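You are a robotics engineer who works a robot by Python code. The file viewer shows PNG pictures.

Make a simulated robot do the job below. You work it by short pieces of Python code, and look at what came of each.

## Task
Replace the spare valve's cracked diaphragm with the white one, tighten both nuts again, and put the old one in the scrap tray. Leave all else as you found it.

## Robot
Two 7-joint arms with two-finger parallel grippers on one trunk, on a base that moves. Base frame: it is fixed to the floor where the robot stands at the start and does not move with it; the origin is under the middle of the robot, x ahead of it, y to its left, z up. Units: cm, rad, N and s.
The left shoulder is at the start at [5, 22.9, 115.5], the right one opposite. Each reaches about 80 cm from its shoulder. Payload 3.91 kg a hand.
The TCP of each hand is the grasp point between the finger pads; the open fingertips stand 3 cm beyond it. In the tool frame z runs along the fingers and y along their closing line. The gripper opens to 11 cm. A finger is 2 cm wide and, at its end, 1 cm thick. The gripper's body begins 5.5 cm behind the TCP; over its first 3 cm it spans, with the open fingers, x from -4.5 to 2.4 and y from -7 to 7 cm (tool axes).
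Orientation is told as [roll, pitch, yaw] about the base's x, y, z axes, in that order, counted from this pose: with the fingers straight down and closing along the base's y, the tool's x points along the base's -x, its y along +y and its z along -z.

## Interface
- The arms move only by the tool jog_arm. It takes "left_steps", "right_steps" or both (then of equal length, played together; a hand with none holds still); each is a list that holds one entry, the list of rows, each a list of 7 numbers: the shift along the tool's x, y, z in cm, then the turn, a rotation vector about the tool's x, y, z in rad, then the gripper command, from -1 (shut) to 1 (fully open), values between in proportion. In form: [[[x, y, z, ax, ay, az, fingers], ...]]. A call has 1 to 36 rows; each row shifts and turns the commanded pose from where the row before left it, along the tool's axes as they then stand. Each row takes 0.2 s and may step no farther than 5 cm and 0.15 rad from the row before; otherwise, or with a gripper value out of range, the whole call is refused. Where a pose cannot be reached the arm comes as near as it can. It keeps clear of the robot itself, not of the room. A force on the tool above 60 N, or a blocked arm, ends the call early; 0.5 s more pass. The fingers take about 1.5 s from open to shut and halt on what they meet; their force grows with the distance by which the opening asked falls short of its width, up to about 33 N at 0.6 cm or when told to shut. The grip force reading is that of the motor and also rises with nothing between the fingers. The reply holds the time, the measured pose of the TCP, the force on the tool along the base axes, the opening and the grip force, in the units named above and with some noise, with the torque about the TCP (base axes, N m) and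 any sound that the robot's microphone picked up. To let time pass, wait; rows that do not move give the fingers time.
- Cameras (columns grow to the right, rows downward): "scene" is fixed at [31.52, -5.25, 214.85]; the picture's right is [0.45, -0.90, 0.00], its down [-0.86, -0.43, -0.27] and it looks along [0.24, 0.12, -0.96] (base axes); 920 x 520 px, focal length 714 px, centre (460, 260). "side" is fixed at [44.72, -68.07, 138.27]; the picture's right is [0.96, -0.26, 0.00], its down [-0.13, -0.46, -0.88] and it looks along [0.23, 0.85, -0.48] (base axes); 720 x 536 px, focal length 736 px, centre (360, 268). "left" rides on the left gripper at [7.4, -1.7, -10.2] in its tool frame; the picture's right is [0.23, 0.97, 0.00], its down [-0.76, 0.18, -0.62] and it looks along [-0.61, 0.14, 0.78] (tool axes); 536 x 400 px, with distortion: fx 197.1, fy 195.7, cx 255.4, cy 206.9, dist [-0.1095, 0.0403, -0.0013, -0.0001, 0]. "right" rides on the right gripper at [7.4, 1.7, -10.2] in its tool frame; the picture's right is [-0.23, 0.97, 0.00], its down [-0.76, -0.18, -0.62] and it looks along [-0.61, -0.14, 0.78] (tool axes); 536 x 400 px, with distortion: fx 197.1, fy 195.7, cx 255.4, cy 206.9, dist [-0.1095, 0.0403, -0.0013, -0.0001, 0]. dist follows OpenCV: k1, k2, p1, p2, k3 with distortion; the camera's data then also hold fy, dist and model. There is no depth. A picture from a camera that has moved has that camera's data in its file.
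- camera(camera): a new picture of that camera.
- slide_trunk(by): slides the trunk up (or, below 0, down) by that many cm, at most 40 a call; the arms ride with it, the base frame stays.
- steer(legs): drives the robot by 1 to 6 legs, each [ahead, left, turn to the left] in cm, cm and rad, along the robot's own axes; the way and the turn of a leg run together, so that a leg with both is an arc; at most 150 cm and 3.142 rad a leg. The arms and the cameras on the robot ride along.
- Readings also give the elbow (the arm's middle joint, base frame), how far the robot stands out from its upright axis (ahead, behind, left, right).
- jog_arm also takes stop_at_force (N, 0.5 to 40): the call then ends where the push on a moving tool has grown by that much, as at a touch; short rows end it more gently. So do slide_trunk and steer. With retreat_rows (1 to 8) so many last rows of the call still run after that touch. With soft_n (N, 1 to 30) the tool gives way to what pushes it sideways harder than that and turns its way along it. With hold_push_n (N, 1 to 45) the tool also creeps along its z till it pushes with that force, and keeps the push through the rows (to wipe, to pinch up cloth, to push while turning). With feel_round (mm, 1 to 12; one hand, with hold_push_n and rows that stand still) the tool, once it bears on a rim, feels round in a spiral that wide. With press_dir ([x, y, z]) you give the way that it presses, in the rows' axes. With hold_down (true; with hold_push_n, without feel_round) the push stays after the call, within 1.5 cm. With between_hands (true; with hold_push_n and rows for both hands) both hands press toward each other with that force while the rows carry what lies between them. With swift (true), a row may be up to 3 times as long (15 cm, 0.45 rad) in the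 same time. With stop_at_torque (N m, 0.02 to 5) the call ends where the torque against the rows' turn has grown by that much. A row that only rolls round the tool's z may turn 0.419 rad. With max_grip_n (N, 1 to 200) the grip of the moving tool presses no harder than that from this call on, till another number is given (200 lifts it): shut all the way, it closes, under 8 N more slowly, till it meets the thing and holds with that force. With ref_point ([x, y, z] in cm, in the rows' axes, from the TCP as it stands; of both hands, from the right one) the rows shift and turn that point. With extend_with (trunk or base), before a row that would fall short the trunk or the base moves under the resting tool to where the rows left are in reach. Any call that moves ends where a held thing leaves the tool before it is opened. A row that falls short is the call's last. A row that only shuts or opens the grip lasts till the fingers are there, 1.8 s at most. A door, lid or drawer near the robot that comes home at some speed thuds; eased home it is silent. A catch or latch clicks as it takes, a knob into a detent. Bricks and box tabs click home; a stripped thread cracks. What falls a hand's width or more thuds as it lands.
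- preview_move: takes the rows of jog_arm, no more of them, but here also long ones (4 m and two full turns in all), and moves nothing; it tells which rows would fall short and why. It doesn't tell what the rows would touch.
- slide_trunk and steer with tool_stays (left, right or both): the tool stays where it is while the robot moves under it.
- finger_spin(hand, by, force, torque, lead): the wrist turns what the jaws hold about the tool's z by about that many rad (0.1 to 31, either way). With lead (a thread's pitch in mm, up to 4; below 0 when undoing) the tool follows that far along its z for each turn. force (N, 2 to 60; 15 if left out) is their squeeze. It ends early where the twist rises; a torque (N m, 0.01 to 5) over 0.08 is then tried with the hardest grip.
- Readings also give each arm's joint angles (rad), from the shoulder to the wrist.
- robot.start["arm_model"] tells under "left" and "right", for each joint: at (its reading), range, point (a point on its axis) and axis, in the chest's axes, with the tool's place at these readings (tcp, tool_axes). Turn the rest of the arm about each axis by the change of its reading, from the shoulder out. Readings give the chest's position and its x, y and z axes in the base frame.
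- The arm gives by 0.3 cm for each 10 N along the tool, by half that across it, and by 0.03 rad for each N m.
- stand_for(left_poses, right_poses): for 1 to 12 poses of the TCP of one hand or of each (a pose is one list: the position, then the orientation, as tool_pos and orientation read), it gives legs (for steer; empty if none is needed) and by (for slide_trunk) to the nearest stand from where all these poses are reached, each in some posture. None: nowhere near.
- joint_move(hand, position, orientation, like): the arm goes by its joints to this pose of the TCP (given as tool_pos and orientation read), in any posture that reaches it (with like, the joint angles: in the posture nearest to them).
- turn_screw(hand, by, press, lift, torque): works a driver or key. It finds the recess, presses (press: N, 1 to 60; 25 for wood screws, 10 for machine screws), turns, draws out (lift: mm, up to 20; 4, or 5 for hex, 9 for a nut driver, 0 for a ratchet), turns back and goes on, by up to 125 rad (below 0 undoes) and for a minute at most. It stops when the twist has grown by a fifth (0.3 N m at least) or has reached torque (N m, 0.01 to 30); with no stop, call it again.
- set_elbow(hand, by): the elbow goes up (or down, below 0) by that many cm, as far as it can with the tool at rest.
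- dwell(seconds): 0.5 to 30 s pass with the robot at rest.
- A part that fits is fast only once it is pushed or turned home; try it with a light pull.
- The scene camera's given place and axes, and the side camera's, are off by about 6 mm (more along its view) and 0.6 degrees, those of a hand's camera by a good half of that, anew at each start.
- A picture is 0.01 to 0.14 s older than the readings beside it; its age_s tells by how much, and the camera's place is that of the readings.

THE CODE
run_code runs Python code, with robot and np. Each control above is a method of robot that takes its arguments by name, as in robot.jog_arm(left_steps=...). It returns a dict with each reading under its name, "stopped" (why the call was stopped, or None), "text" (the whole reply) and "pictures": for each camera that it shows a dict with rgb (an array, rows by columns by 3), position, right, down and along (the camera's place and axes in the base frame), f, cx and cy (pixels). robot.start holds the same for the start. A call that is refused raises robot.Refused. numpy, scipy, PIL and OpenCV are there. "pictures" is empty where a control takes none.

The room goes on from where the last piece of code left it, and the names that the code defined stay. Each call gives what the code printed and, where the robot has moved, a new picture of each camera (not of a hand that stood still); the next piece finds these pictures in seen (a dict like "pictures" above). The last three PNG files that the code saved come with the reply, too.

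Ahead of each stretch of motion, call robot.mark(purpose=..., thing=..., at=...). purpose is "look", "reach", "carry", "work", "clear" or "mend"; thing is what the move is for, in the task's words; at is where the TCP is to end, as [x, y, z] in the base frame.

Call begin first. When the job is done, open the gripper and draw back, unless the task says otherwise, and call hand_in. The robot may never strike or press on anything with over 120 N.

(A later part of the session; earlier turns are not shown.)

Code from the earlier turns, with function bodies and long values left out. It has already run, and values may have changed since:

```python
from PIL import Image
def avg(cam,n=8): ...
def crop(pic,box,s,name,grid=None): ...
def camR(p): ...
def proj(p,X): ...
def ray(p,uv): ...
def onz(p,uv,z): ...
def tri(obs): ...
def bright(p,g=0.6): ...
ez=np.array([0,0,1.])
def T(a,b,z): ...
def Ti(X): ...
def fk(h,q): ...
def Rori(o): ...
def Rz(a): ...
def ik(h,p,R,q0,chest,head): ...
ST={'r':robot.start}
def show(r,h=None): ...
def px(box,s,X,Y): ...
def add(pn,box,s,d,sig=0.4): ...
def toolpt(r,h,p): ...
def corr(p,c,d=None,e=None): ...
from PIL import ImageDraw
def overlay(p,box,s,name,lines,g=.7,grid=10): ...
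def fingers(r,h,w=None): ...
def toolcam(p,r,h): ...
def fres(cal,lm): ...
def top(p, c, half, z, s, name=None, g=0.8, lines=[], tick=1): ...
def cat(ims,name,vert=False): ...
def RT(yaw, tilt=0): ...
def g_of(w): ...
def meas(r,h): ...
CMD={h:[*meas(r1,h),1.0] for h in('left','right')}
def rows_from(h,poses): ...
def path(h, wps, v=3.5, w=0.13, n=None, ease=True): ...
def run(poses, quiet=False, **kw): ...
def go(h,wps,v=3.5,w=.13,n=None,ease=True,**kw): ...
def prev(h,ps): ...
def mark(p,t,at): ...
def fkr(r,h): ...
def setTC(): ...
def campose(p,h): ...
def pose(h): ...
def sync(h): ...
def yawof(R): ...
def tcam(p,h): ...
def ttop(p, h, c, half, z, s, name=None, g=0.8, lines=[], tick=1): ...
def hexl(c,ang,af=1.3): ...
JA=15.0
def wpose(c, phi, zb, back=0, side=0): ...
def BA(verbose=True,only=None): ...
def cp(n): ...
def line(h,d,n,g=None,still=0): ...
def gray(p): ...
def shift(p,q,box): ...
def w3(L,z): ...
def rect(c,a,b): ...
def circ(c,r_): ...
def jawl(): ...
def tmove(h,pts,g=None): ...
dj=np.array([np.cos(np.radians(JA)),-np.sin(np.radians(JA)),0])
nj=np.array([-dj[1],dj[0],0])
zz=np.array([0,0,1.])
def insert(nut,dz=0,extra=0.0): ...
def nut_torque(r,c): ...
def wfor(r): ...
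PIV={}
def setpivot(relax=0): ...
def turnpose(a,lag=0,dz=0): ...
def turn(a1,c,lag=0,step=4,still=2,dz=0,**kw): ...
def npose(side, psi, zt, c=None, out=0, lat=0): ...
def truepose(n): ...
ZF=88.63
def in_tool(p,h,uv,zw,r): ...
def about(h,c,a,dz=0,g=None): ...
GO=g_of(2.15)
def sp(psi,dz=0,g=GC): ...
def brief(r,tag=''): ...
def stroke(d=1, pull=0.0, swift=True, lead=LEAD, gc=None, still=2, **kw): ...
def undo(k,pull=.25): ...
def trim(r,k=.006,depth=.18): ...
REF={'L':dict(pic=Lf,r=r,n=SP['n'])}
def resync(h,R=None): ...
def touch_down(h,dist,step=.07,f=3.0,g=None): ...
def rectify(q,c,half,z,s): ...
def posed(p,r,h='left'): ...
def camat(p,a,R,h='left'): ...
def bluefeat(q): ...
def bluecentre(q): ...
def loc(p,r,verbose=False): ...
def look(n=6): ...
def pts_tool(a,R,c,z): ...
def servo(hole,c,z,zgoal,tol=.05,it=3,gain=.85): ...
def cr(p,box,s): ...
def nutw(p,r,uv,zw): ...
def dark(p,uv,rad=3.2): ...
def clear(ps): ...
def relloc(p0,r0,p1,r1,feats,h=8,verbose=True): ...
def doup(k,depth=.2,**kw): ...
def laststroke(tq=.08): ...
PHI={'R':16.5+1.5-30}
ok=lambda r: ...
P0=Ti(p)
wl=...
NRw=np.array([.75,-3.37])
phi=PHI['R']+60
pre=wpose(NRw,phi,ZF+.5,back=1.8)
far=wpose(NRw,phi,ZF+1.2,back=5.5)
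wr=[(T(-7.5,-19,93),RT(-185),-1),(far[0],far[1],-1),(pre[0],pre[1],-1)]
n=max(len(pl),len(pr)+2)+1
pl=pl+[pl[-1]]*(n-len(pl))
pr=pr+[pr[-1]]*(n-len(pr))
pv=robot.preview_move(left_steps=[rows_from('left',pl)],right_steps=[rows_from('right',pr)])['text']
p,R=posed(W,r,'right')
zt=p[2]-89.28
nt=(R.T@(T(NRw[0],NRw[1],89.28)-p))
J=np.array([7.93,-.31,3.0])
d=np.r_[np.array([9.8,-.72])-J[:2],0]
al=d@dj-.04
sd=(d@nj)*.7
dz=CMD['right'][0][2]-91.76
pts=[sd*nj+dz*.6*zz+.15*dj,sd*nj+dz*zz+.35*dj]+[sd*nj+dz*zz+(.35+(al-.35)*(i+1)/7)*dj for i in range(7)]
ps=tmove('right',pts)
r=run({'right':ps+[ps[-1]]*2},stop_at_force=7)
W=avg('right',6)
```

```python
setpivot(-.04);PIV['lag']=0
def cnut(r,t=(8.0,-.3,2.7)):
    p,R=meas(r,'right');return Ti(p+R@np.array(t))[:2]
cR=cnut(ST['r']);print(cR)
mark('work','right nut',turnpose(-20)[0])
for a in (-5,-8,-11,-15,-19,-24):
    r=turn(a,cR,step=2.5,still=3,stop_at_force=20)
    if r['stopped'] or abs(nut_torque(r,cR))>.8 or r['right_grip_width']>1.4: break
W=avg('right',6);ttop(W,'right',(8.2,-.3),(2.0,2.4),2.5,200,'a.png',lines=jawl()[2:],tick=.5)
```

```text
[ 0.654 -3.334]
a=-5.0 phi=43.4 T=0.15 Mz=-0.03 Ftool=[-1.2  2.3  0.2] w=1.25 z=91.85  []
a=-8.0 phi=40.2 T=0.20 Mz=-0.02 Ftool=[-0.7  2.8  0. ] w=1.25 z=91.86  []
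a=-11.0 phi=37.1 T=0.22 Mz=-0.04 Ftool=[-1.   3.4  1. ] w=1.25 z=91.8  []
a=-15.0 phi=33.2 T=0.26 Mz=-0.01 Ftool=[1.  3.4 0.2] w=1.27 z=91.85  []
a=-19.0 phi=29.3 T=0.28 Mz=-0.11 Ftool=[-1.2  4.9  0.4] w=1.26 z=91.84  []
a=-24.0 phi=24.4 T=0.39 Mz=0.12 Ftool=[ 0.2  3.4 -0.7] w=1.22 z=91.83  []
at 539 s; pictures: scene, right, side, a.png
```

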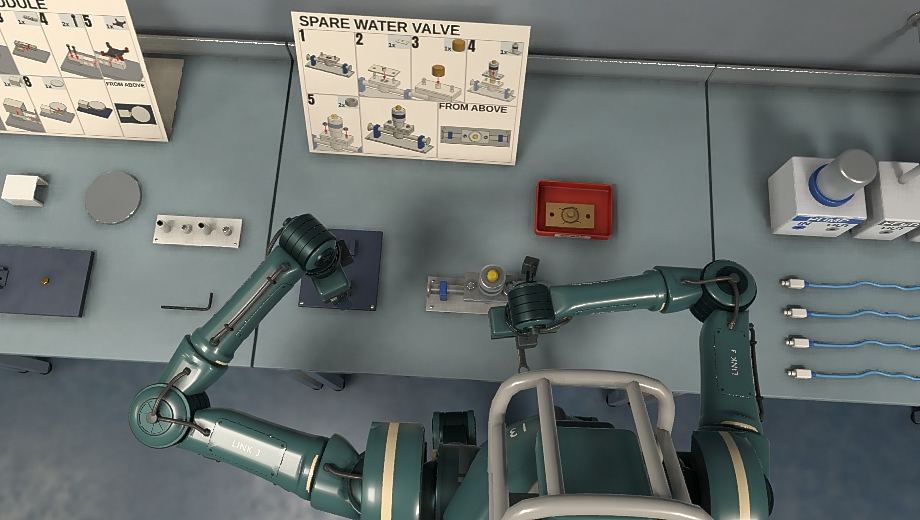

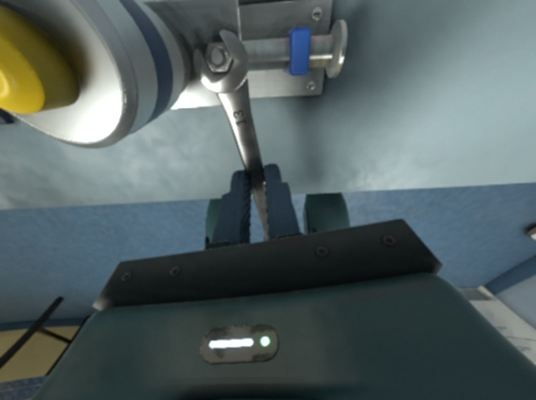

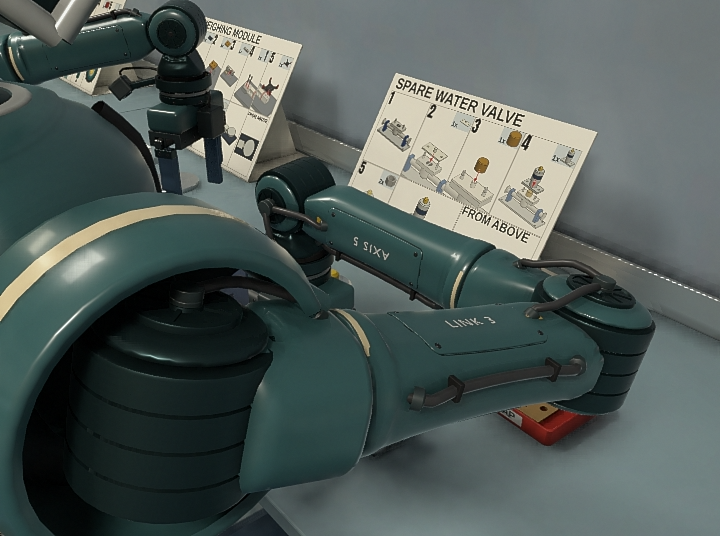

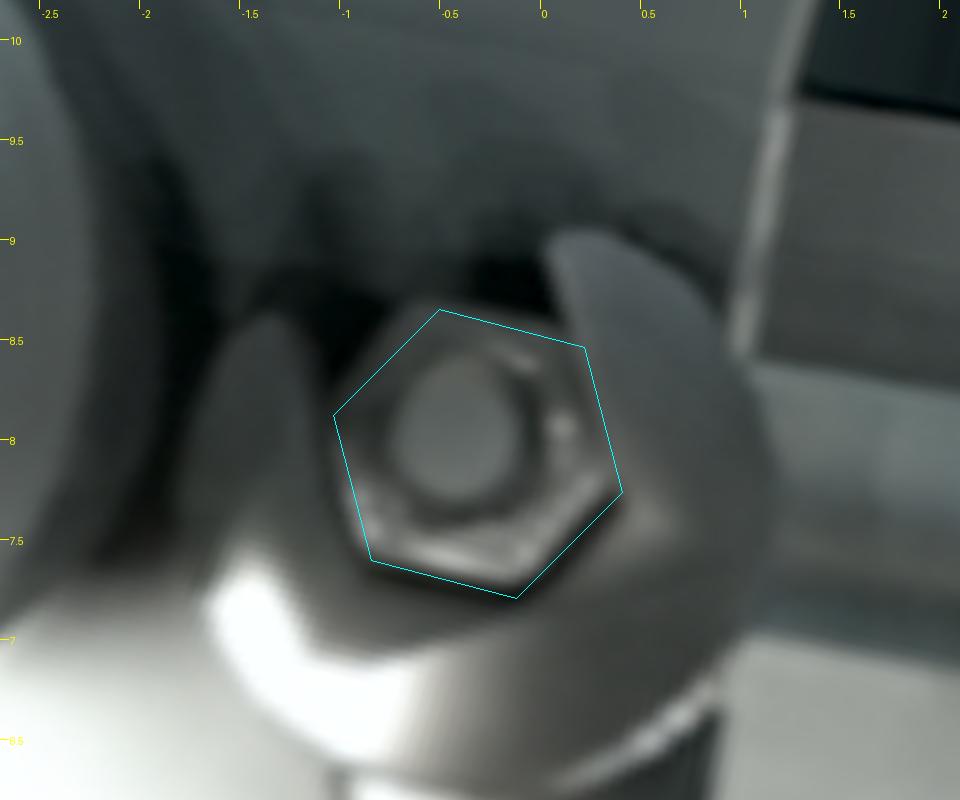

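```python
for a in (-30,-36,-42):
    r=turn(a,cR,step=3,still=4,stop_at_force=15)
    if r['stopped'] or abs(nut_torque(r,cR))>1.0 or r['right_grip_width']>1.4: break
W=avg('right',6);ttop(W,'right',(8.2,-.3),(2.0,2.4),2.5,200,'a.png',lines=jawl()[2:],tick=.5)
print(r['text'])
```

```text
a=-30.0 phi=18.4 T=0.69 Mz=0.19 Ftool=[ 1.6  6.2 -0.3] w=1.22 z=91.63  []
a=-36.0 phi=12.7 T=0.71 Mz=0.19 Ftool=[2.2 6.4 0.8] w=1.22 z=91.79  []
a=-42.0 phi=6.5 T=0.87 Mz=0.19 Ftool=[1.3 8.5 1. ] w=1.22 z=91.7  []
t: 543.6
left_tool_pos: [48.49, 27.38, 101.94]
left_orientation: [0.007, 0.002, -0.635]
left_force: [0.2, -0.6, 0.1]
left_mean force: [-0.06, 0.1, -0.11]
left_torque: [0.0, 0.0, 0.05]
left_grip_width: 8.99
left_grip_force: 0.0
left_joint angles: [1.4, 1.349, -1.201, 2.072, 1.63, -1.765, -0.347]
left_elbow: [19.53, 33.79, 114.74]
right_tool_pos: [55.44, -1.78, 91.7]
right_orientation: [0.004, 0.004, -2.879]
right_force: [3.5, -7.9, -1.0]
right_mean force: [3.92, -7.12, -1.5]
right_torque: [-0.18, -0.1, 0.19]
right_grip_width: 1.22
right_grip_force: 19.5
right_joint angles: [1.286, 0.096, -1.489, 1.887, -1.826, 1.717, 1.934]
right_elbow: [71.15, -26.71, 107.21]
right joints allow a turn about the tool's z of: [1.047, -4.887]
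trunk travel left (down, up): [-37.7, 12.6]
robot x, y, heading: [29.41, -19.82, 0.428]
stands out: [43.1, 29.5, 59.2, 29.5]
chest position: [29.44, -19.93, 115.69]
chest axes: [[0.9077, 0.4197, -0.0001], [-0.4197, 0.9077, 0.0007], [0.0004, -0.0006, 1.0]]
at 544 s; pictures: scene, right, side, a.png
```

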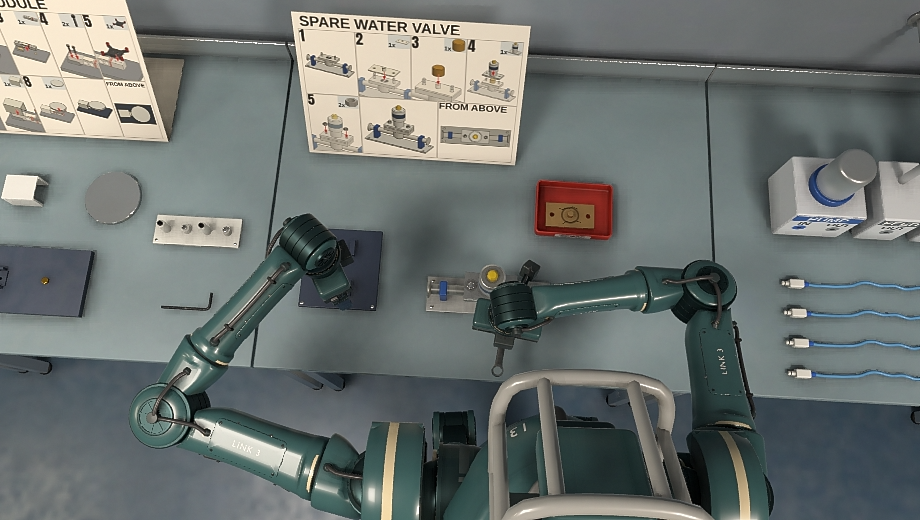

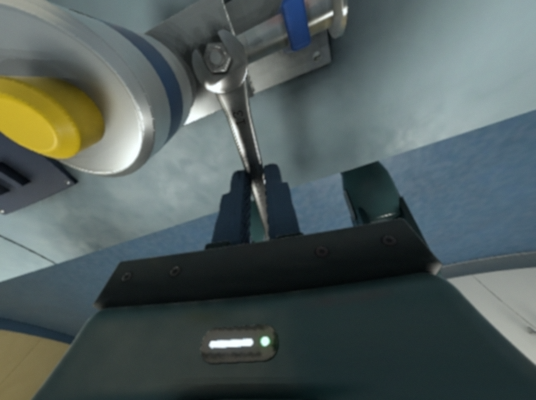

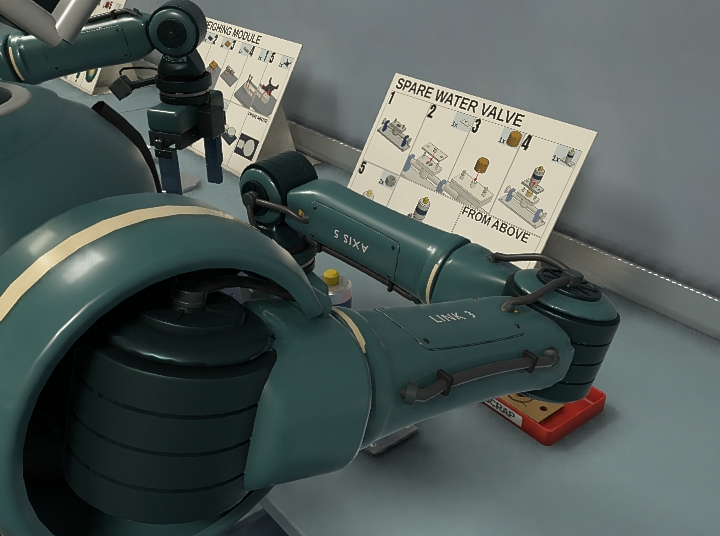

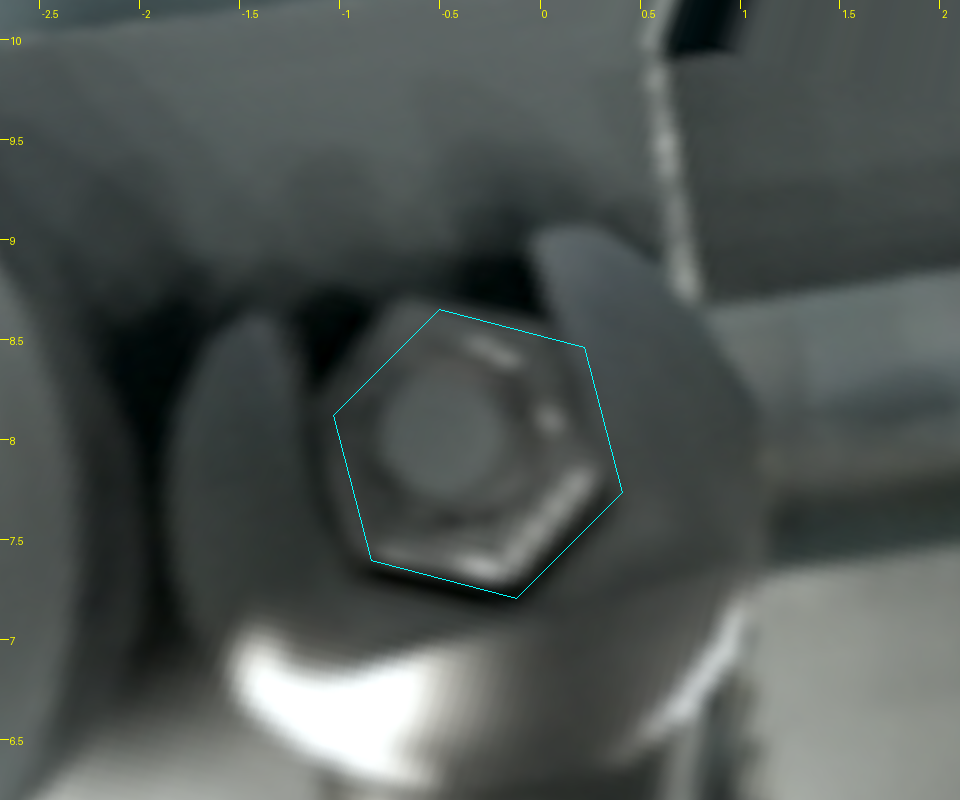

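```python
S=avg('scene',12);crop(S,(285,5,540,170),4.2,'a.png');crop(S,(0,0,200,150),4.5,'b.png')
Lf=avg('left',10);im=cr(Lf,(300,180,536,400),4).rotate(180);im.save('c.png')
```

```text
at 544 s; pictures: a.png, b.png, c.png
```

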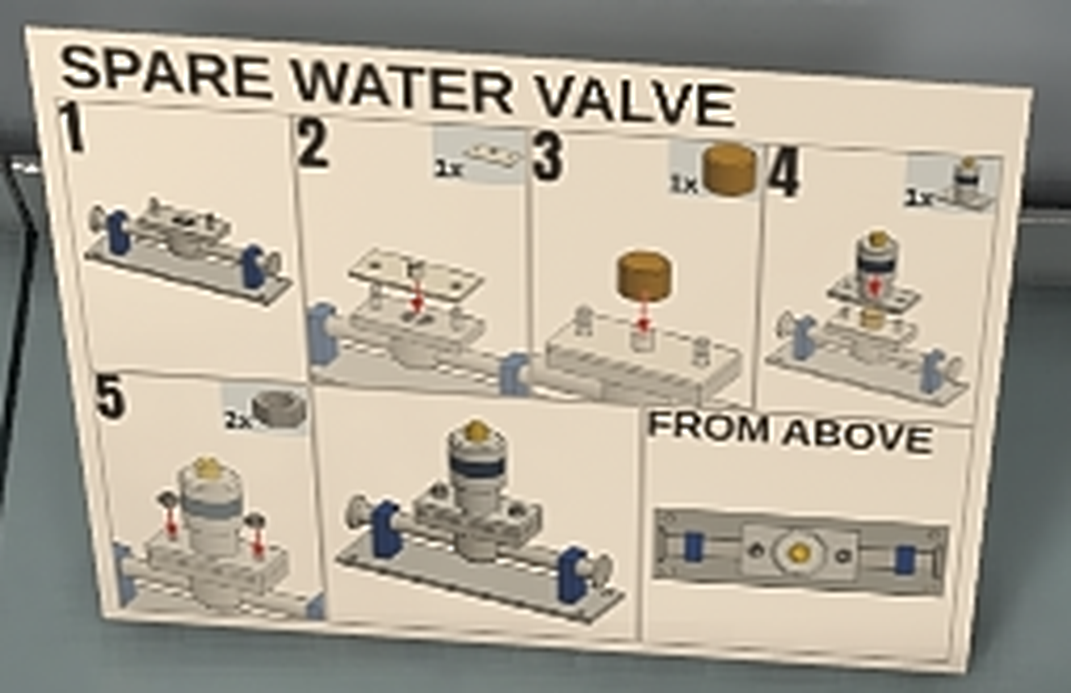

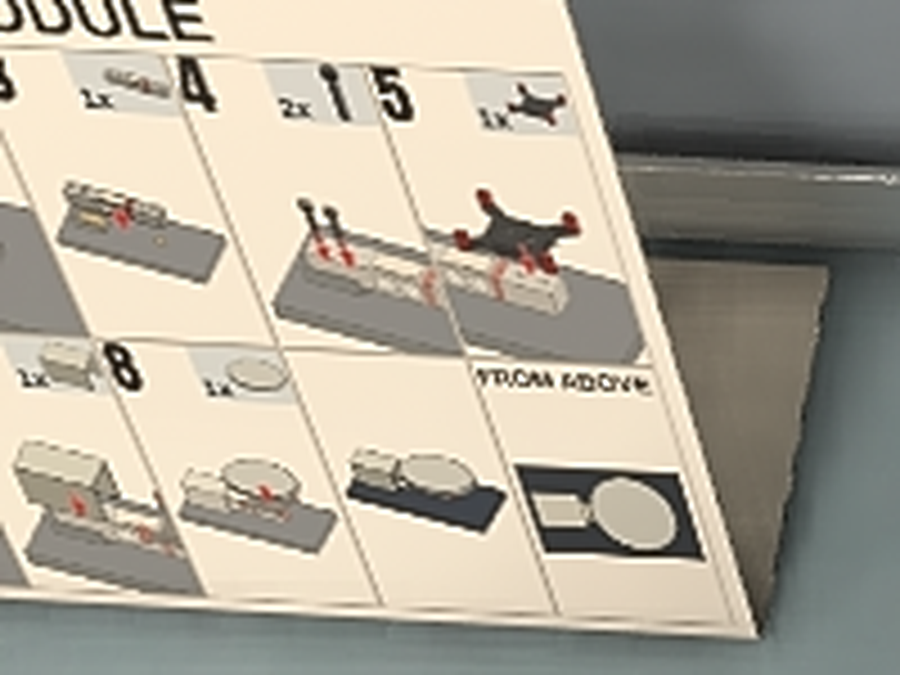

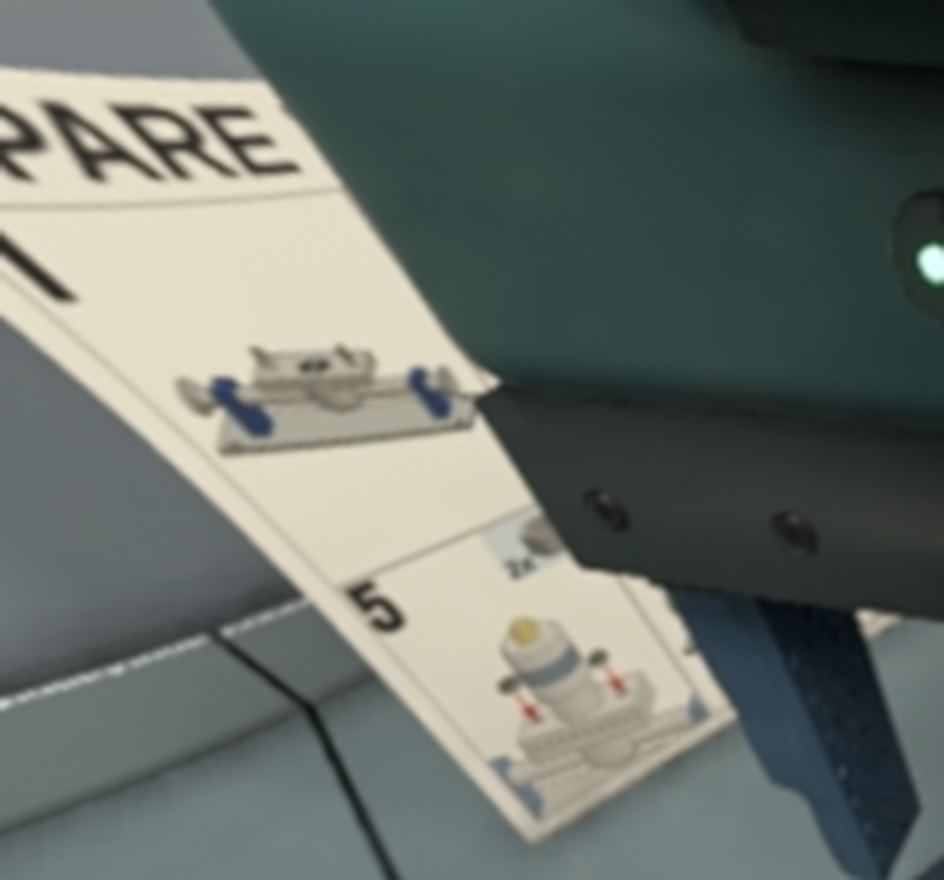

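```python
mark('work','right nut',turnpose(-34)[0])
for a in (-38,-34,-32,-30.5,-29):
    r=turn(a,cR,step=2,still=3,stop_at_force=12)
    if r['stopped'] or nut_torque(r,cR)<-.22: break
W=avg('right',6);ttop(W,'right',(8.2,-.3),(2.0,2.4),2.5,200,'a.png',lines=jawl()[2:],tick=.5)
```

```text
a=-38.0 phi=10.3 T=-0.09 Mz=-0.07 Ftool=[ 1.  -0.3  0.2] w=1.28 z=91.77  []
a=-34.0 phi=14.1 T=-0.05 Mz=-0.13 Ftool=[0.1 1.  1. ] w=1.28 z=91.77  []
a=-32.0 phi=15.6 T=-0.50 Mz=-0.3 Ftool=[-0.5 -2.5  1.4] w=1.31 z=91.76  []
at 547 s; pictures: scene, right, side, a.png
```

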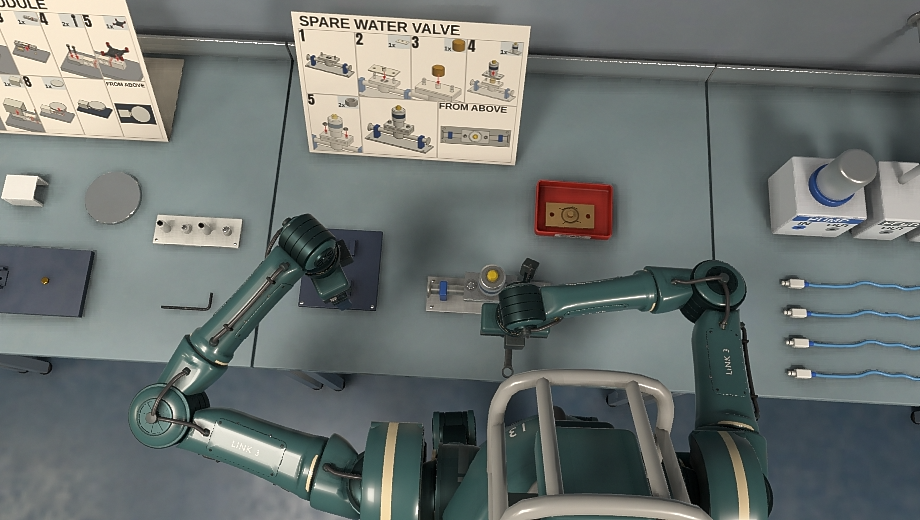

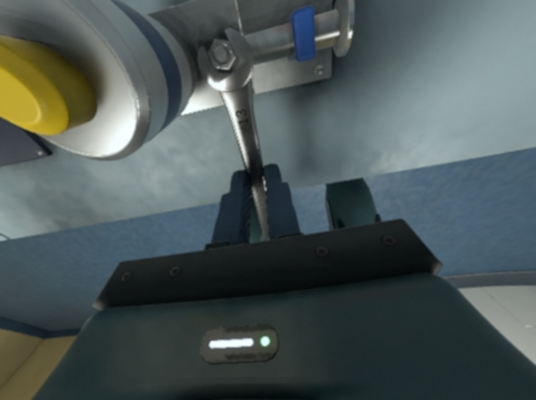

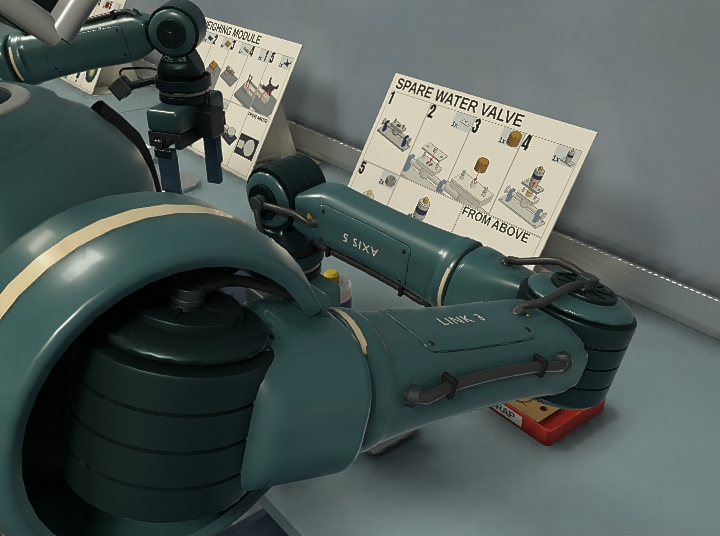

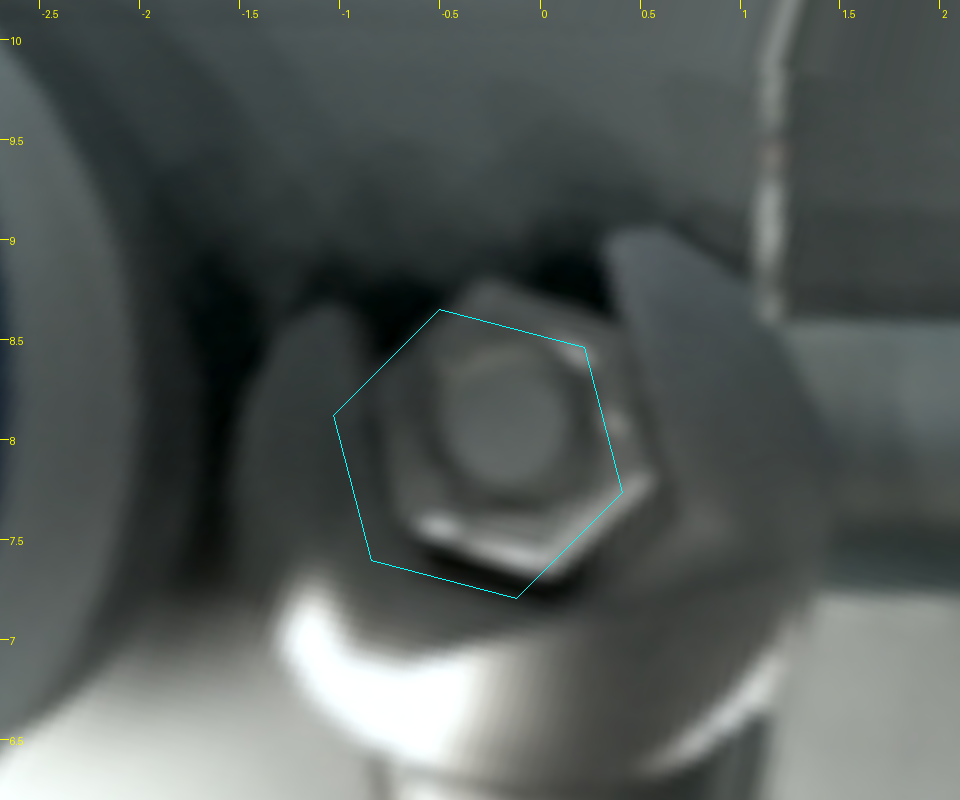

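```python
mark('clear','right nut',turnpose(-36.5)[0]-2.6*(turnpose(-36.5)[1]@dj))
p,R,g=turnpose(-36.5)
ps=[(p,R,-1),(p,R,-1)]+[(p+R@q,R,-1) for q in (-.35*dj,-.8*dj,-1.5*dj-.05*zz,-2.4*dj-.2*zz)]
r=run({'right':ps},stop_at_force=10)
NLw=np.array([.70,3.85]);phiL=PHI['L']
if not r['stopped']:
    resync('right',R)
    pre=wpose(NLw,phiL,ZF+.5,back=1.8);far=wpose(NLw,phiL,ZF+.8,back=4.2)
    wr=[(*wpose((-3.9,-2.8),8,ZF+.8),-1),(*wpose((-4.6,1.0),0,ZF+.9),-1),(far[0],far[1],-1),(pre[0],pre[1],-1)]
    pr=path('right',wr,v=1.6,w=.1);print([Ti(b[0]+b[1]@J).round(1).tolist() for b in pr])
    arc=[(*wpose(NLw,f,ZF+.1),-1) for f in np.linspace(phiL,-56,9)]
    prev('right',pr+arc)
```

```text
t=548.9 stopped=None
 right: T[-9.554 -3.741 91.94 ] rpy -0.005 -0.001 yawT -183.2 F[0.9, 0.3, -1.4] M[0.0, -0.02, 0.03] w=1.26 gf=19.3 q=[1.283, 0.127, -1.494, 1.997, -1.819, 1.717, 1.916]
  err right [-0.099 -0.078 -0.02 ] [0.004 0.003 0.006]
   ["right joints allow a turn about the tool's z of: [1.047, -4.887]"]
[[-2.4, -3.7, 89.2], [-3.7, -3.1, 89.4], [-4.1, -2.2, 89.5], [-4.4, -1.0, 89.5], [-4.5, 0.3, 89.5], [-4.6, 1.6, 89.5], [-4.3, 3.2, 89.5], [-3.8, 4.3, 89.5], [-2.9, 4.3, 89.4], [-1.7, 4.2, 89.2], [-1.1, 4.1, 89.1]]
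every row is in reach
at 549 s; pictures: scene, right, side
```

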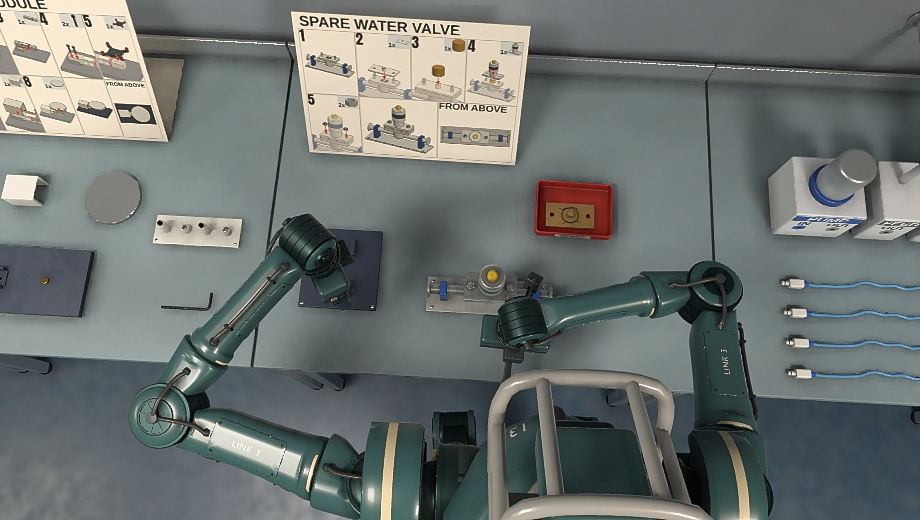

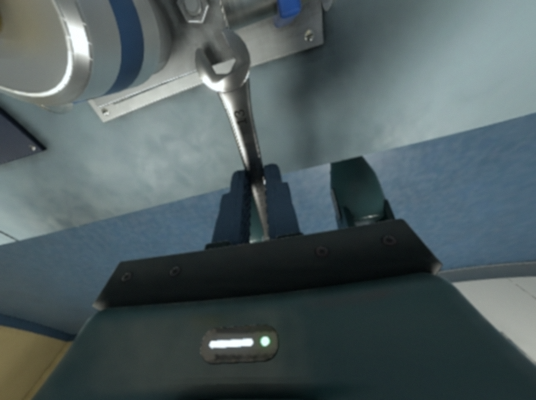

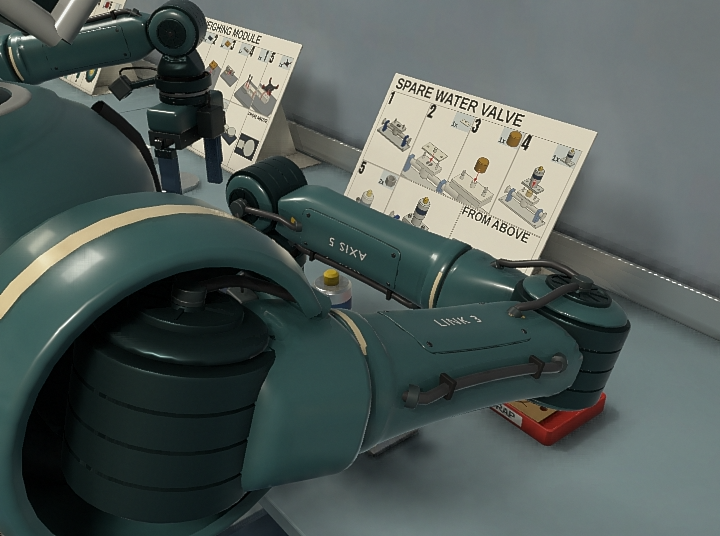

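```python
ring=np.array([-8.6,0.3,2.7]);RP=np.array([b[0]+b[1]@ring for b in [tuple(CMD['right'])]+pr+arc]);print(np.array([Ti(x) for x in RP]).round(1))
Lf=avg('left',4);ims=[]
for p in (Lf,REF['B']['seated']):
    im=Image.fromarray(p['rgb']).resize((804,600));d=ImageDraw.Draw(im)
    for u,v in proj(p,RP): d.ellipse([1.5*u-3,1.5*v-3,1.5*u+3,1.5*v+3],fill=(255,0,0))
    ims.append(im.crop((0,0,500,600)))
cat(ims,'a.png')
```

```text
[[-18.2  -3.6  89.3]
 [-19.   -3.   89.5]
 [-20.2  -1.8  89.7]
 [-20.5  -0.3  89.8]
 [-20.7   1.6  89.8]
 [-20.8   3.6  89.8]
 [-20.6   5.6  89.8]
 [-20.2   7.9  89.8]
 [-19.4   9.6  89.8]
 [-18.5   9.9  89.7]
 [-17.3   9.8  89.5]
 [-16.7   9.7  89.4]
 [-14.9   9.4  89. ]
 [-14.2  11.1  89. ]
 [-13.3  12.6  89. ]
 [-12.3  14.1  89. ]
 [-11.1  15.4  89. ]
 [ -9.8  16.6  89. ]
 [ -8.4  17.7  89. ]
 [ -6.9  18.6  89. ]
 [ -5.3  19.3  89. ]]
at 549 s; pictures: a.png
```

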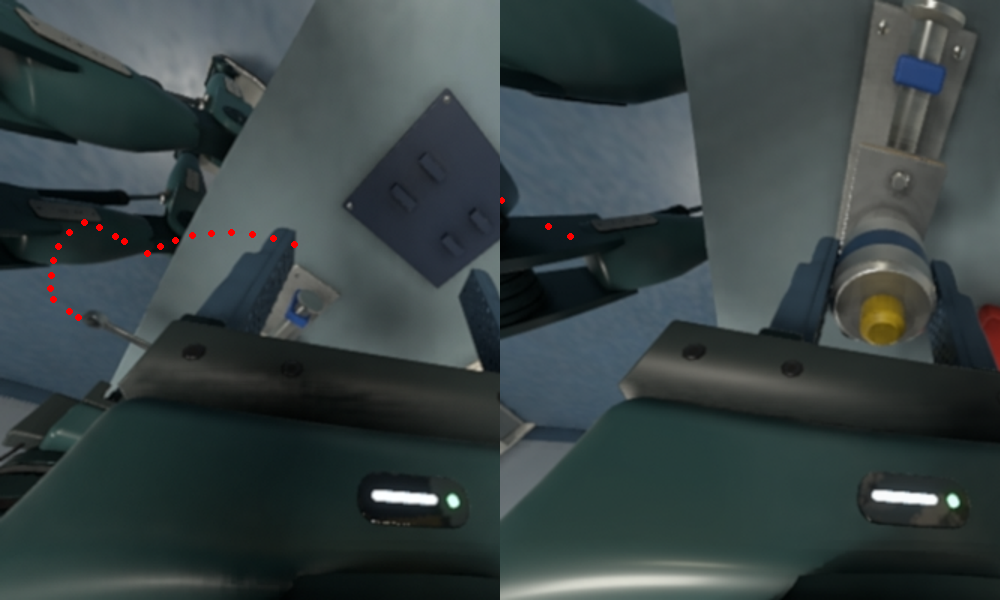

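```python
mark('carry','wrench to the left nut',pre[0])
r=run({'right':pr+[pr[-1]]})
W=avg('right',8);p,R=posed(W,r,'right');zt=p[2]-89.28;print('tcp',Ti(p),'nut top plane',zt)
nt=(R.T@(T(NLw[0],NLw[1],89.28)-p));print('nut in tool',nt)
ttop(W,'right',(9.0,-.6),(2.2,2.4),zt,190,'a.png',lines=jawl()[:2]+[hexl(nt[:2],-JA)],tick=.5)
```

```text
t=551.5 stopped=None
 right: T[-8.556  6.981 92.11 ] rpy -0.007 -0.003 yawT -201.5 F[0.0, -0.1, 0.0] M[0.01, -0.02, 0.01] w=1.26 gf=19.2 q=[1.339, -0.199, -1.527, 1.595, -1.798, 1.655, 2.178]
  err right [ 0.004  0.244 -0.02 ] [0.007 0.003 0.008]
   ["right joints allow a turn about the tool's z of: [0.873, -5.061]"]
tcp [-8.571  6.882 92.139] nut top plane 2.8593640250393264
nut in tool [ 9.746 -0.558  2.833]
at 552 s; pictures: scene, right, side, a.png
```

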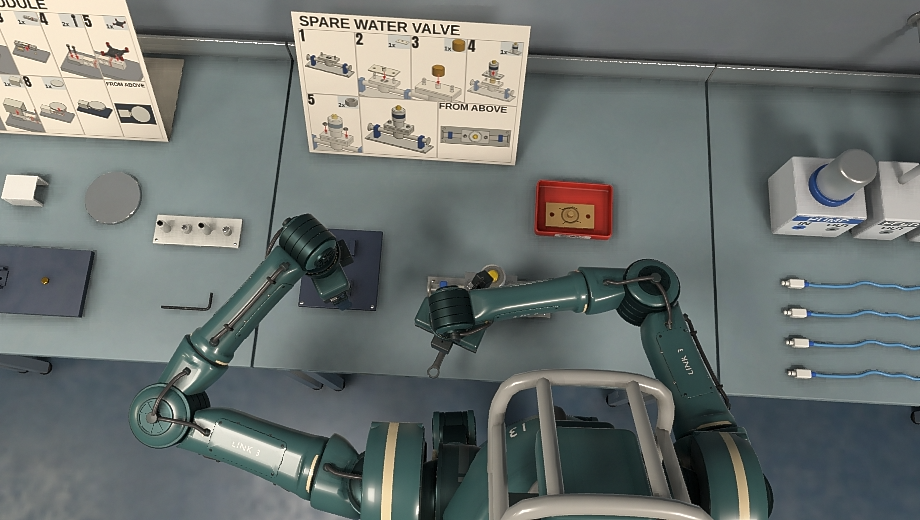

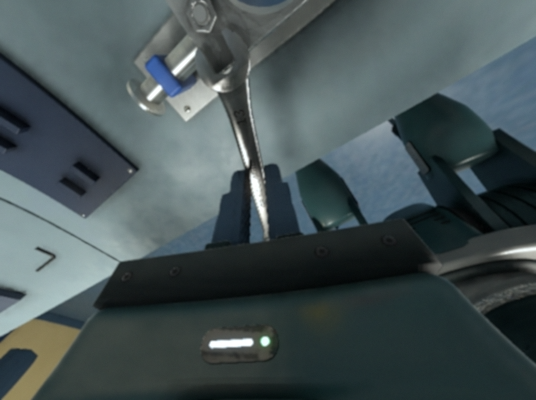

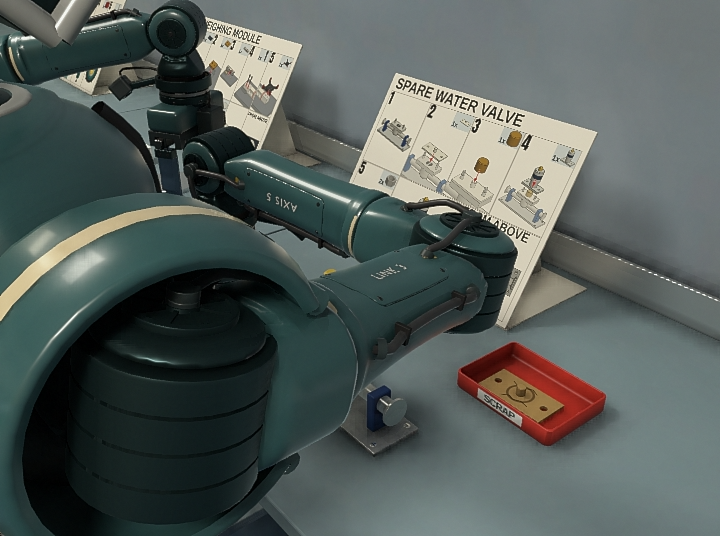

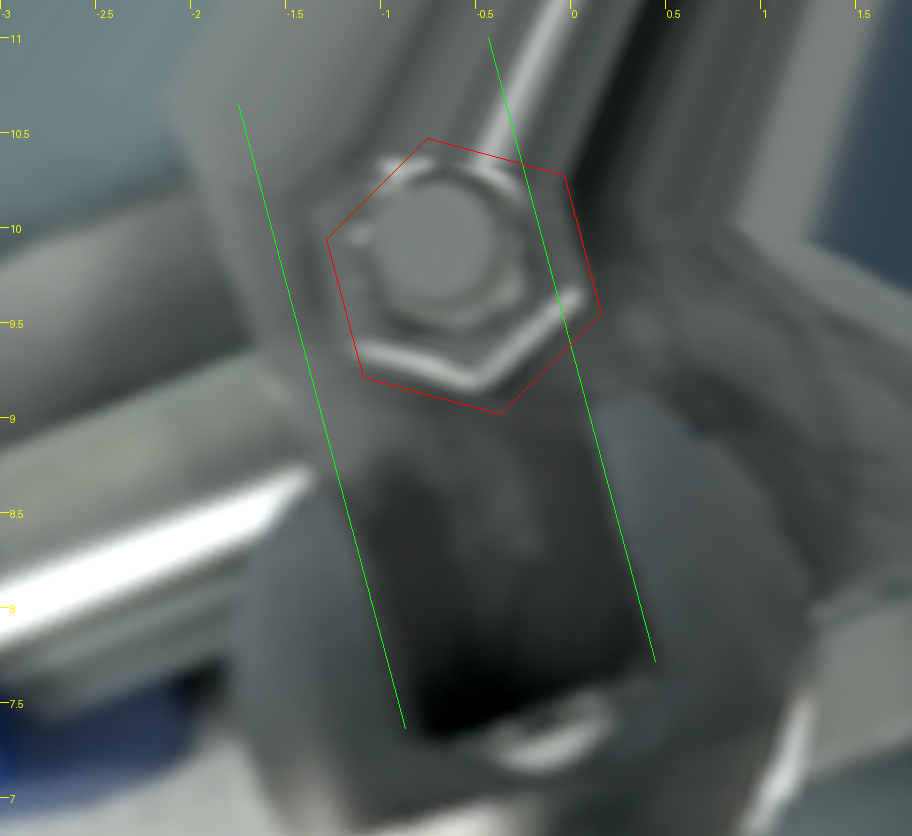

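```python
J=np.array([7.93,-.28,3.0]);p,R=posed(W,ST['r'],'right');CMD['right']=[p,R,-1]
nw=Ti(p+R@np.array([9.86,-.63,zt]))[:2];print('nut',nw);phiL=yawof(R)+195-1.5;phiL=(phiL+180)%360-180;print(phiL)
mark('reach','left nut',wpose(nw,phiL,ZF+.1)[0])
ps=[(*wpose(nw,phiL,ZF+.3,back=1.8,side=.03),-1),(*wpose(nw,phiL,ZF+.14,back=1.6,side=.03),-1)]+[(*wpose(nw,phiL,ZF+.14,back=b,side=.02),-1) for b in np.linspace(1.6,.04,8)[1:]]
r=run({'right':ps+[ps[-1]]*2},stop_at_force=7)
W=avg('right',6);ttop(W,'right',(8.2,-.3),(2.0,2.4),2.5,200,'a.png',lines=jawl()[2:],tick=.5);print(wfor(r))
```

```text
nut [0.833 3.875]
-8.019115705115041
t=553.9 stopped=None
 right: T[-6.553  6.797 91.78 ] rpy 0.004 0.001 yawT -203.2 F[-0.2, 0.4, -1.1] M[0.02, 0.0, 0.09] w=1.26 gf=18.9 q=[1.344, -0.192, -1.529, 1.536, -1.796, 1.649, 2.143]
  err right [0.059 0.053 0.01 ] [-0.004 -0.001 -0.003]
   ["right joints allow a turn about the tool's z of: [0.873, -5.061]"]
[-0.199 -0.406  1.098]
at 554 s; pictures: scene, right, side, a.png
```

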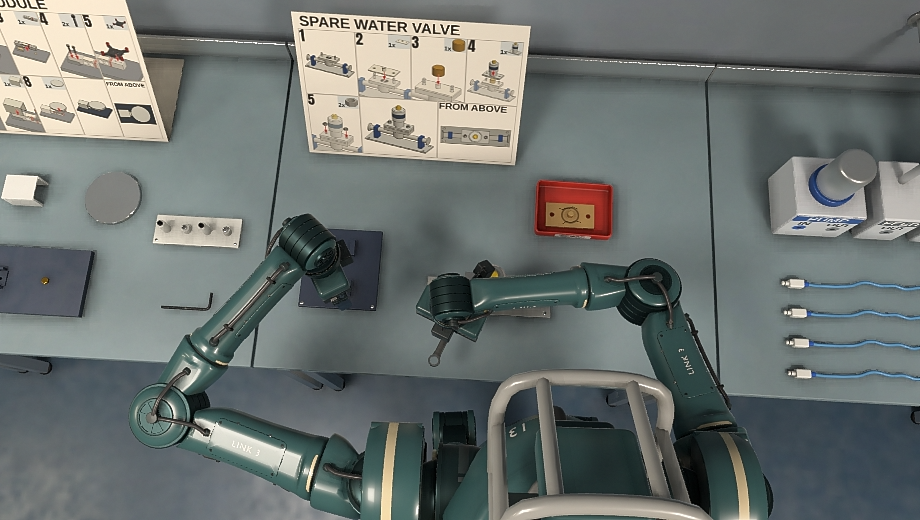

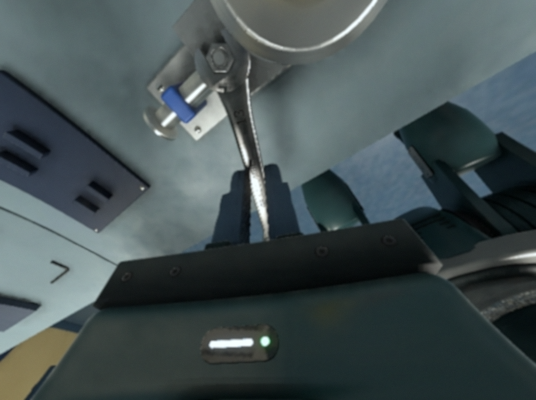

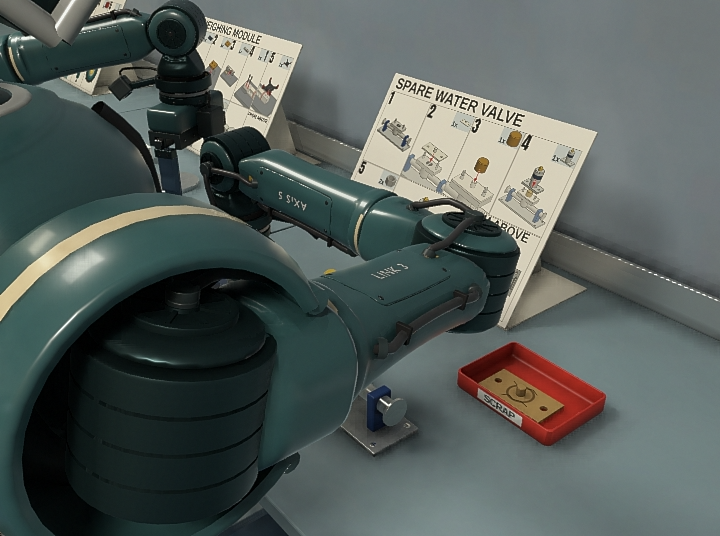

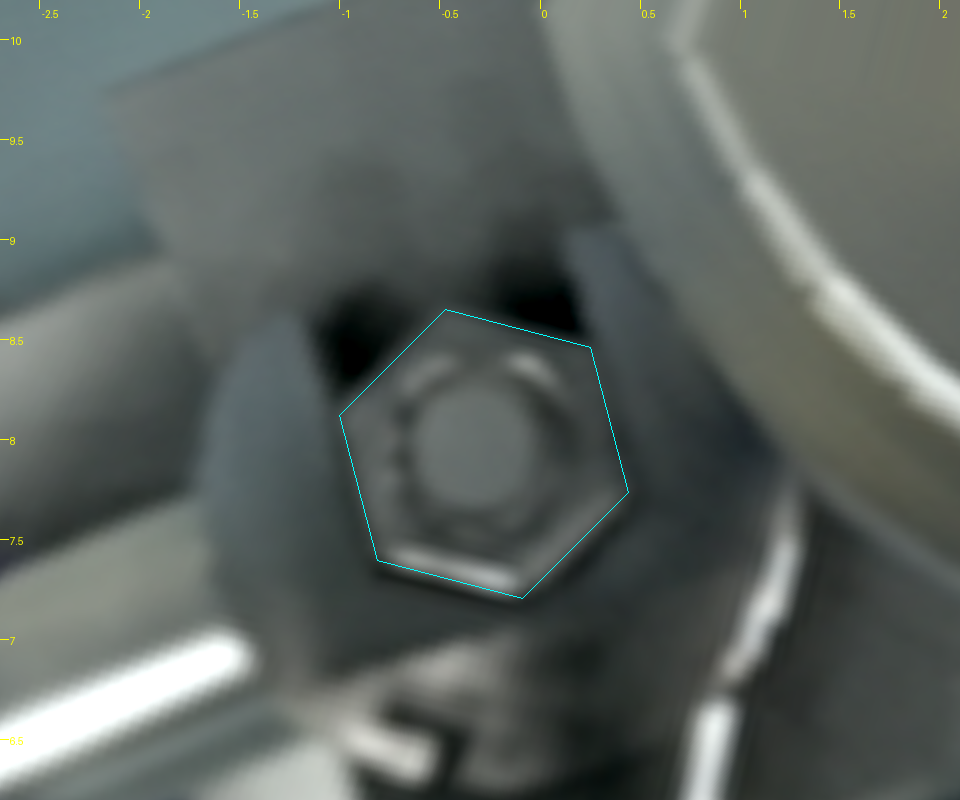

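```python
setpivot(0);PIV['lag']=0
cL=cnut(ST['r'],(7.95,-.3,2.7));print(cL)
mark('work','left nut',turnpose(-44)[0])
for a in (-22,-33,-40,-45,-48):
    r=turn(a,cL,step=3.5,still=3,stop_at_force=14)
    if r['stopped'] or abs(nut_torque(r,cL))>.8 or r['right_grip_width']>1.4: break
W=avg('right',6);ttop(W,'right',(8.2,-.3),(2.0,2.4),2.5,200,'a.png',lines=jawl()[2:],tick=.5)
print([l for l in r['text'].split('\n') if 'right' in l])
```

```text
[0.871 3.932]
a=-22.0 phi=-30.1 T=0.21 Mz=0.16 Ftool=[-1.   0.7  0.3] w=1.3 z=91.73  []
a=-33.0 phi=-40.9 T=0.64 Mz=0.29 Ftool=[ 1.3  4.3 -0.1] w=1.31 z=91.76  []
a=-40.0 phi=-47.8 T=0.65 Mz=0.33 Ftool=[-0.5  4.   0.7] w=1.27 z=91.78  []
a=-45.0 phi=-52.9 T=0.82 Mz=0.35 Ftool=[-0.6  6.   1.1] w=1.27 z=91.65  []
['right_tool_pos: [54.15, 12.5, 91.65]', 'right_orientation: [0.005, 0.01, 2.367]', 'right_force: [-4.6, -3.9, -1.1]', 'right_mean force: [-3.72, -4.37, -0.8]', 'right_torque: [-0.1, 0.0, 0.35]', 'right_grip_width: 1.27', 'right_grip_force: 20.2', 'right_joint angles: [1.332, -0.346, -1.484, 1.197, -1.841, 1.655, 2.731]', 'right_elbow: [63.71, -15.69, 108.88]', "right joints allow a turn about the tool's z of: [0.349, -5.76]"]
at 560 s; pictures: scene, right, side, a.png
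```

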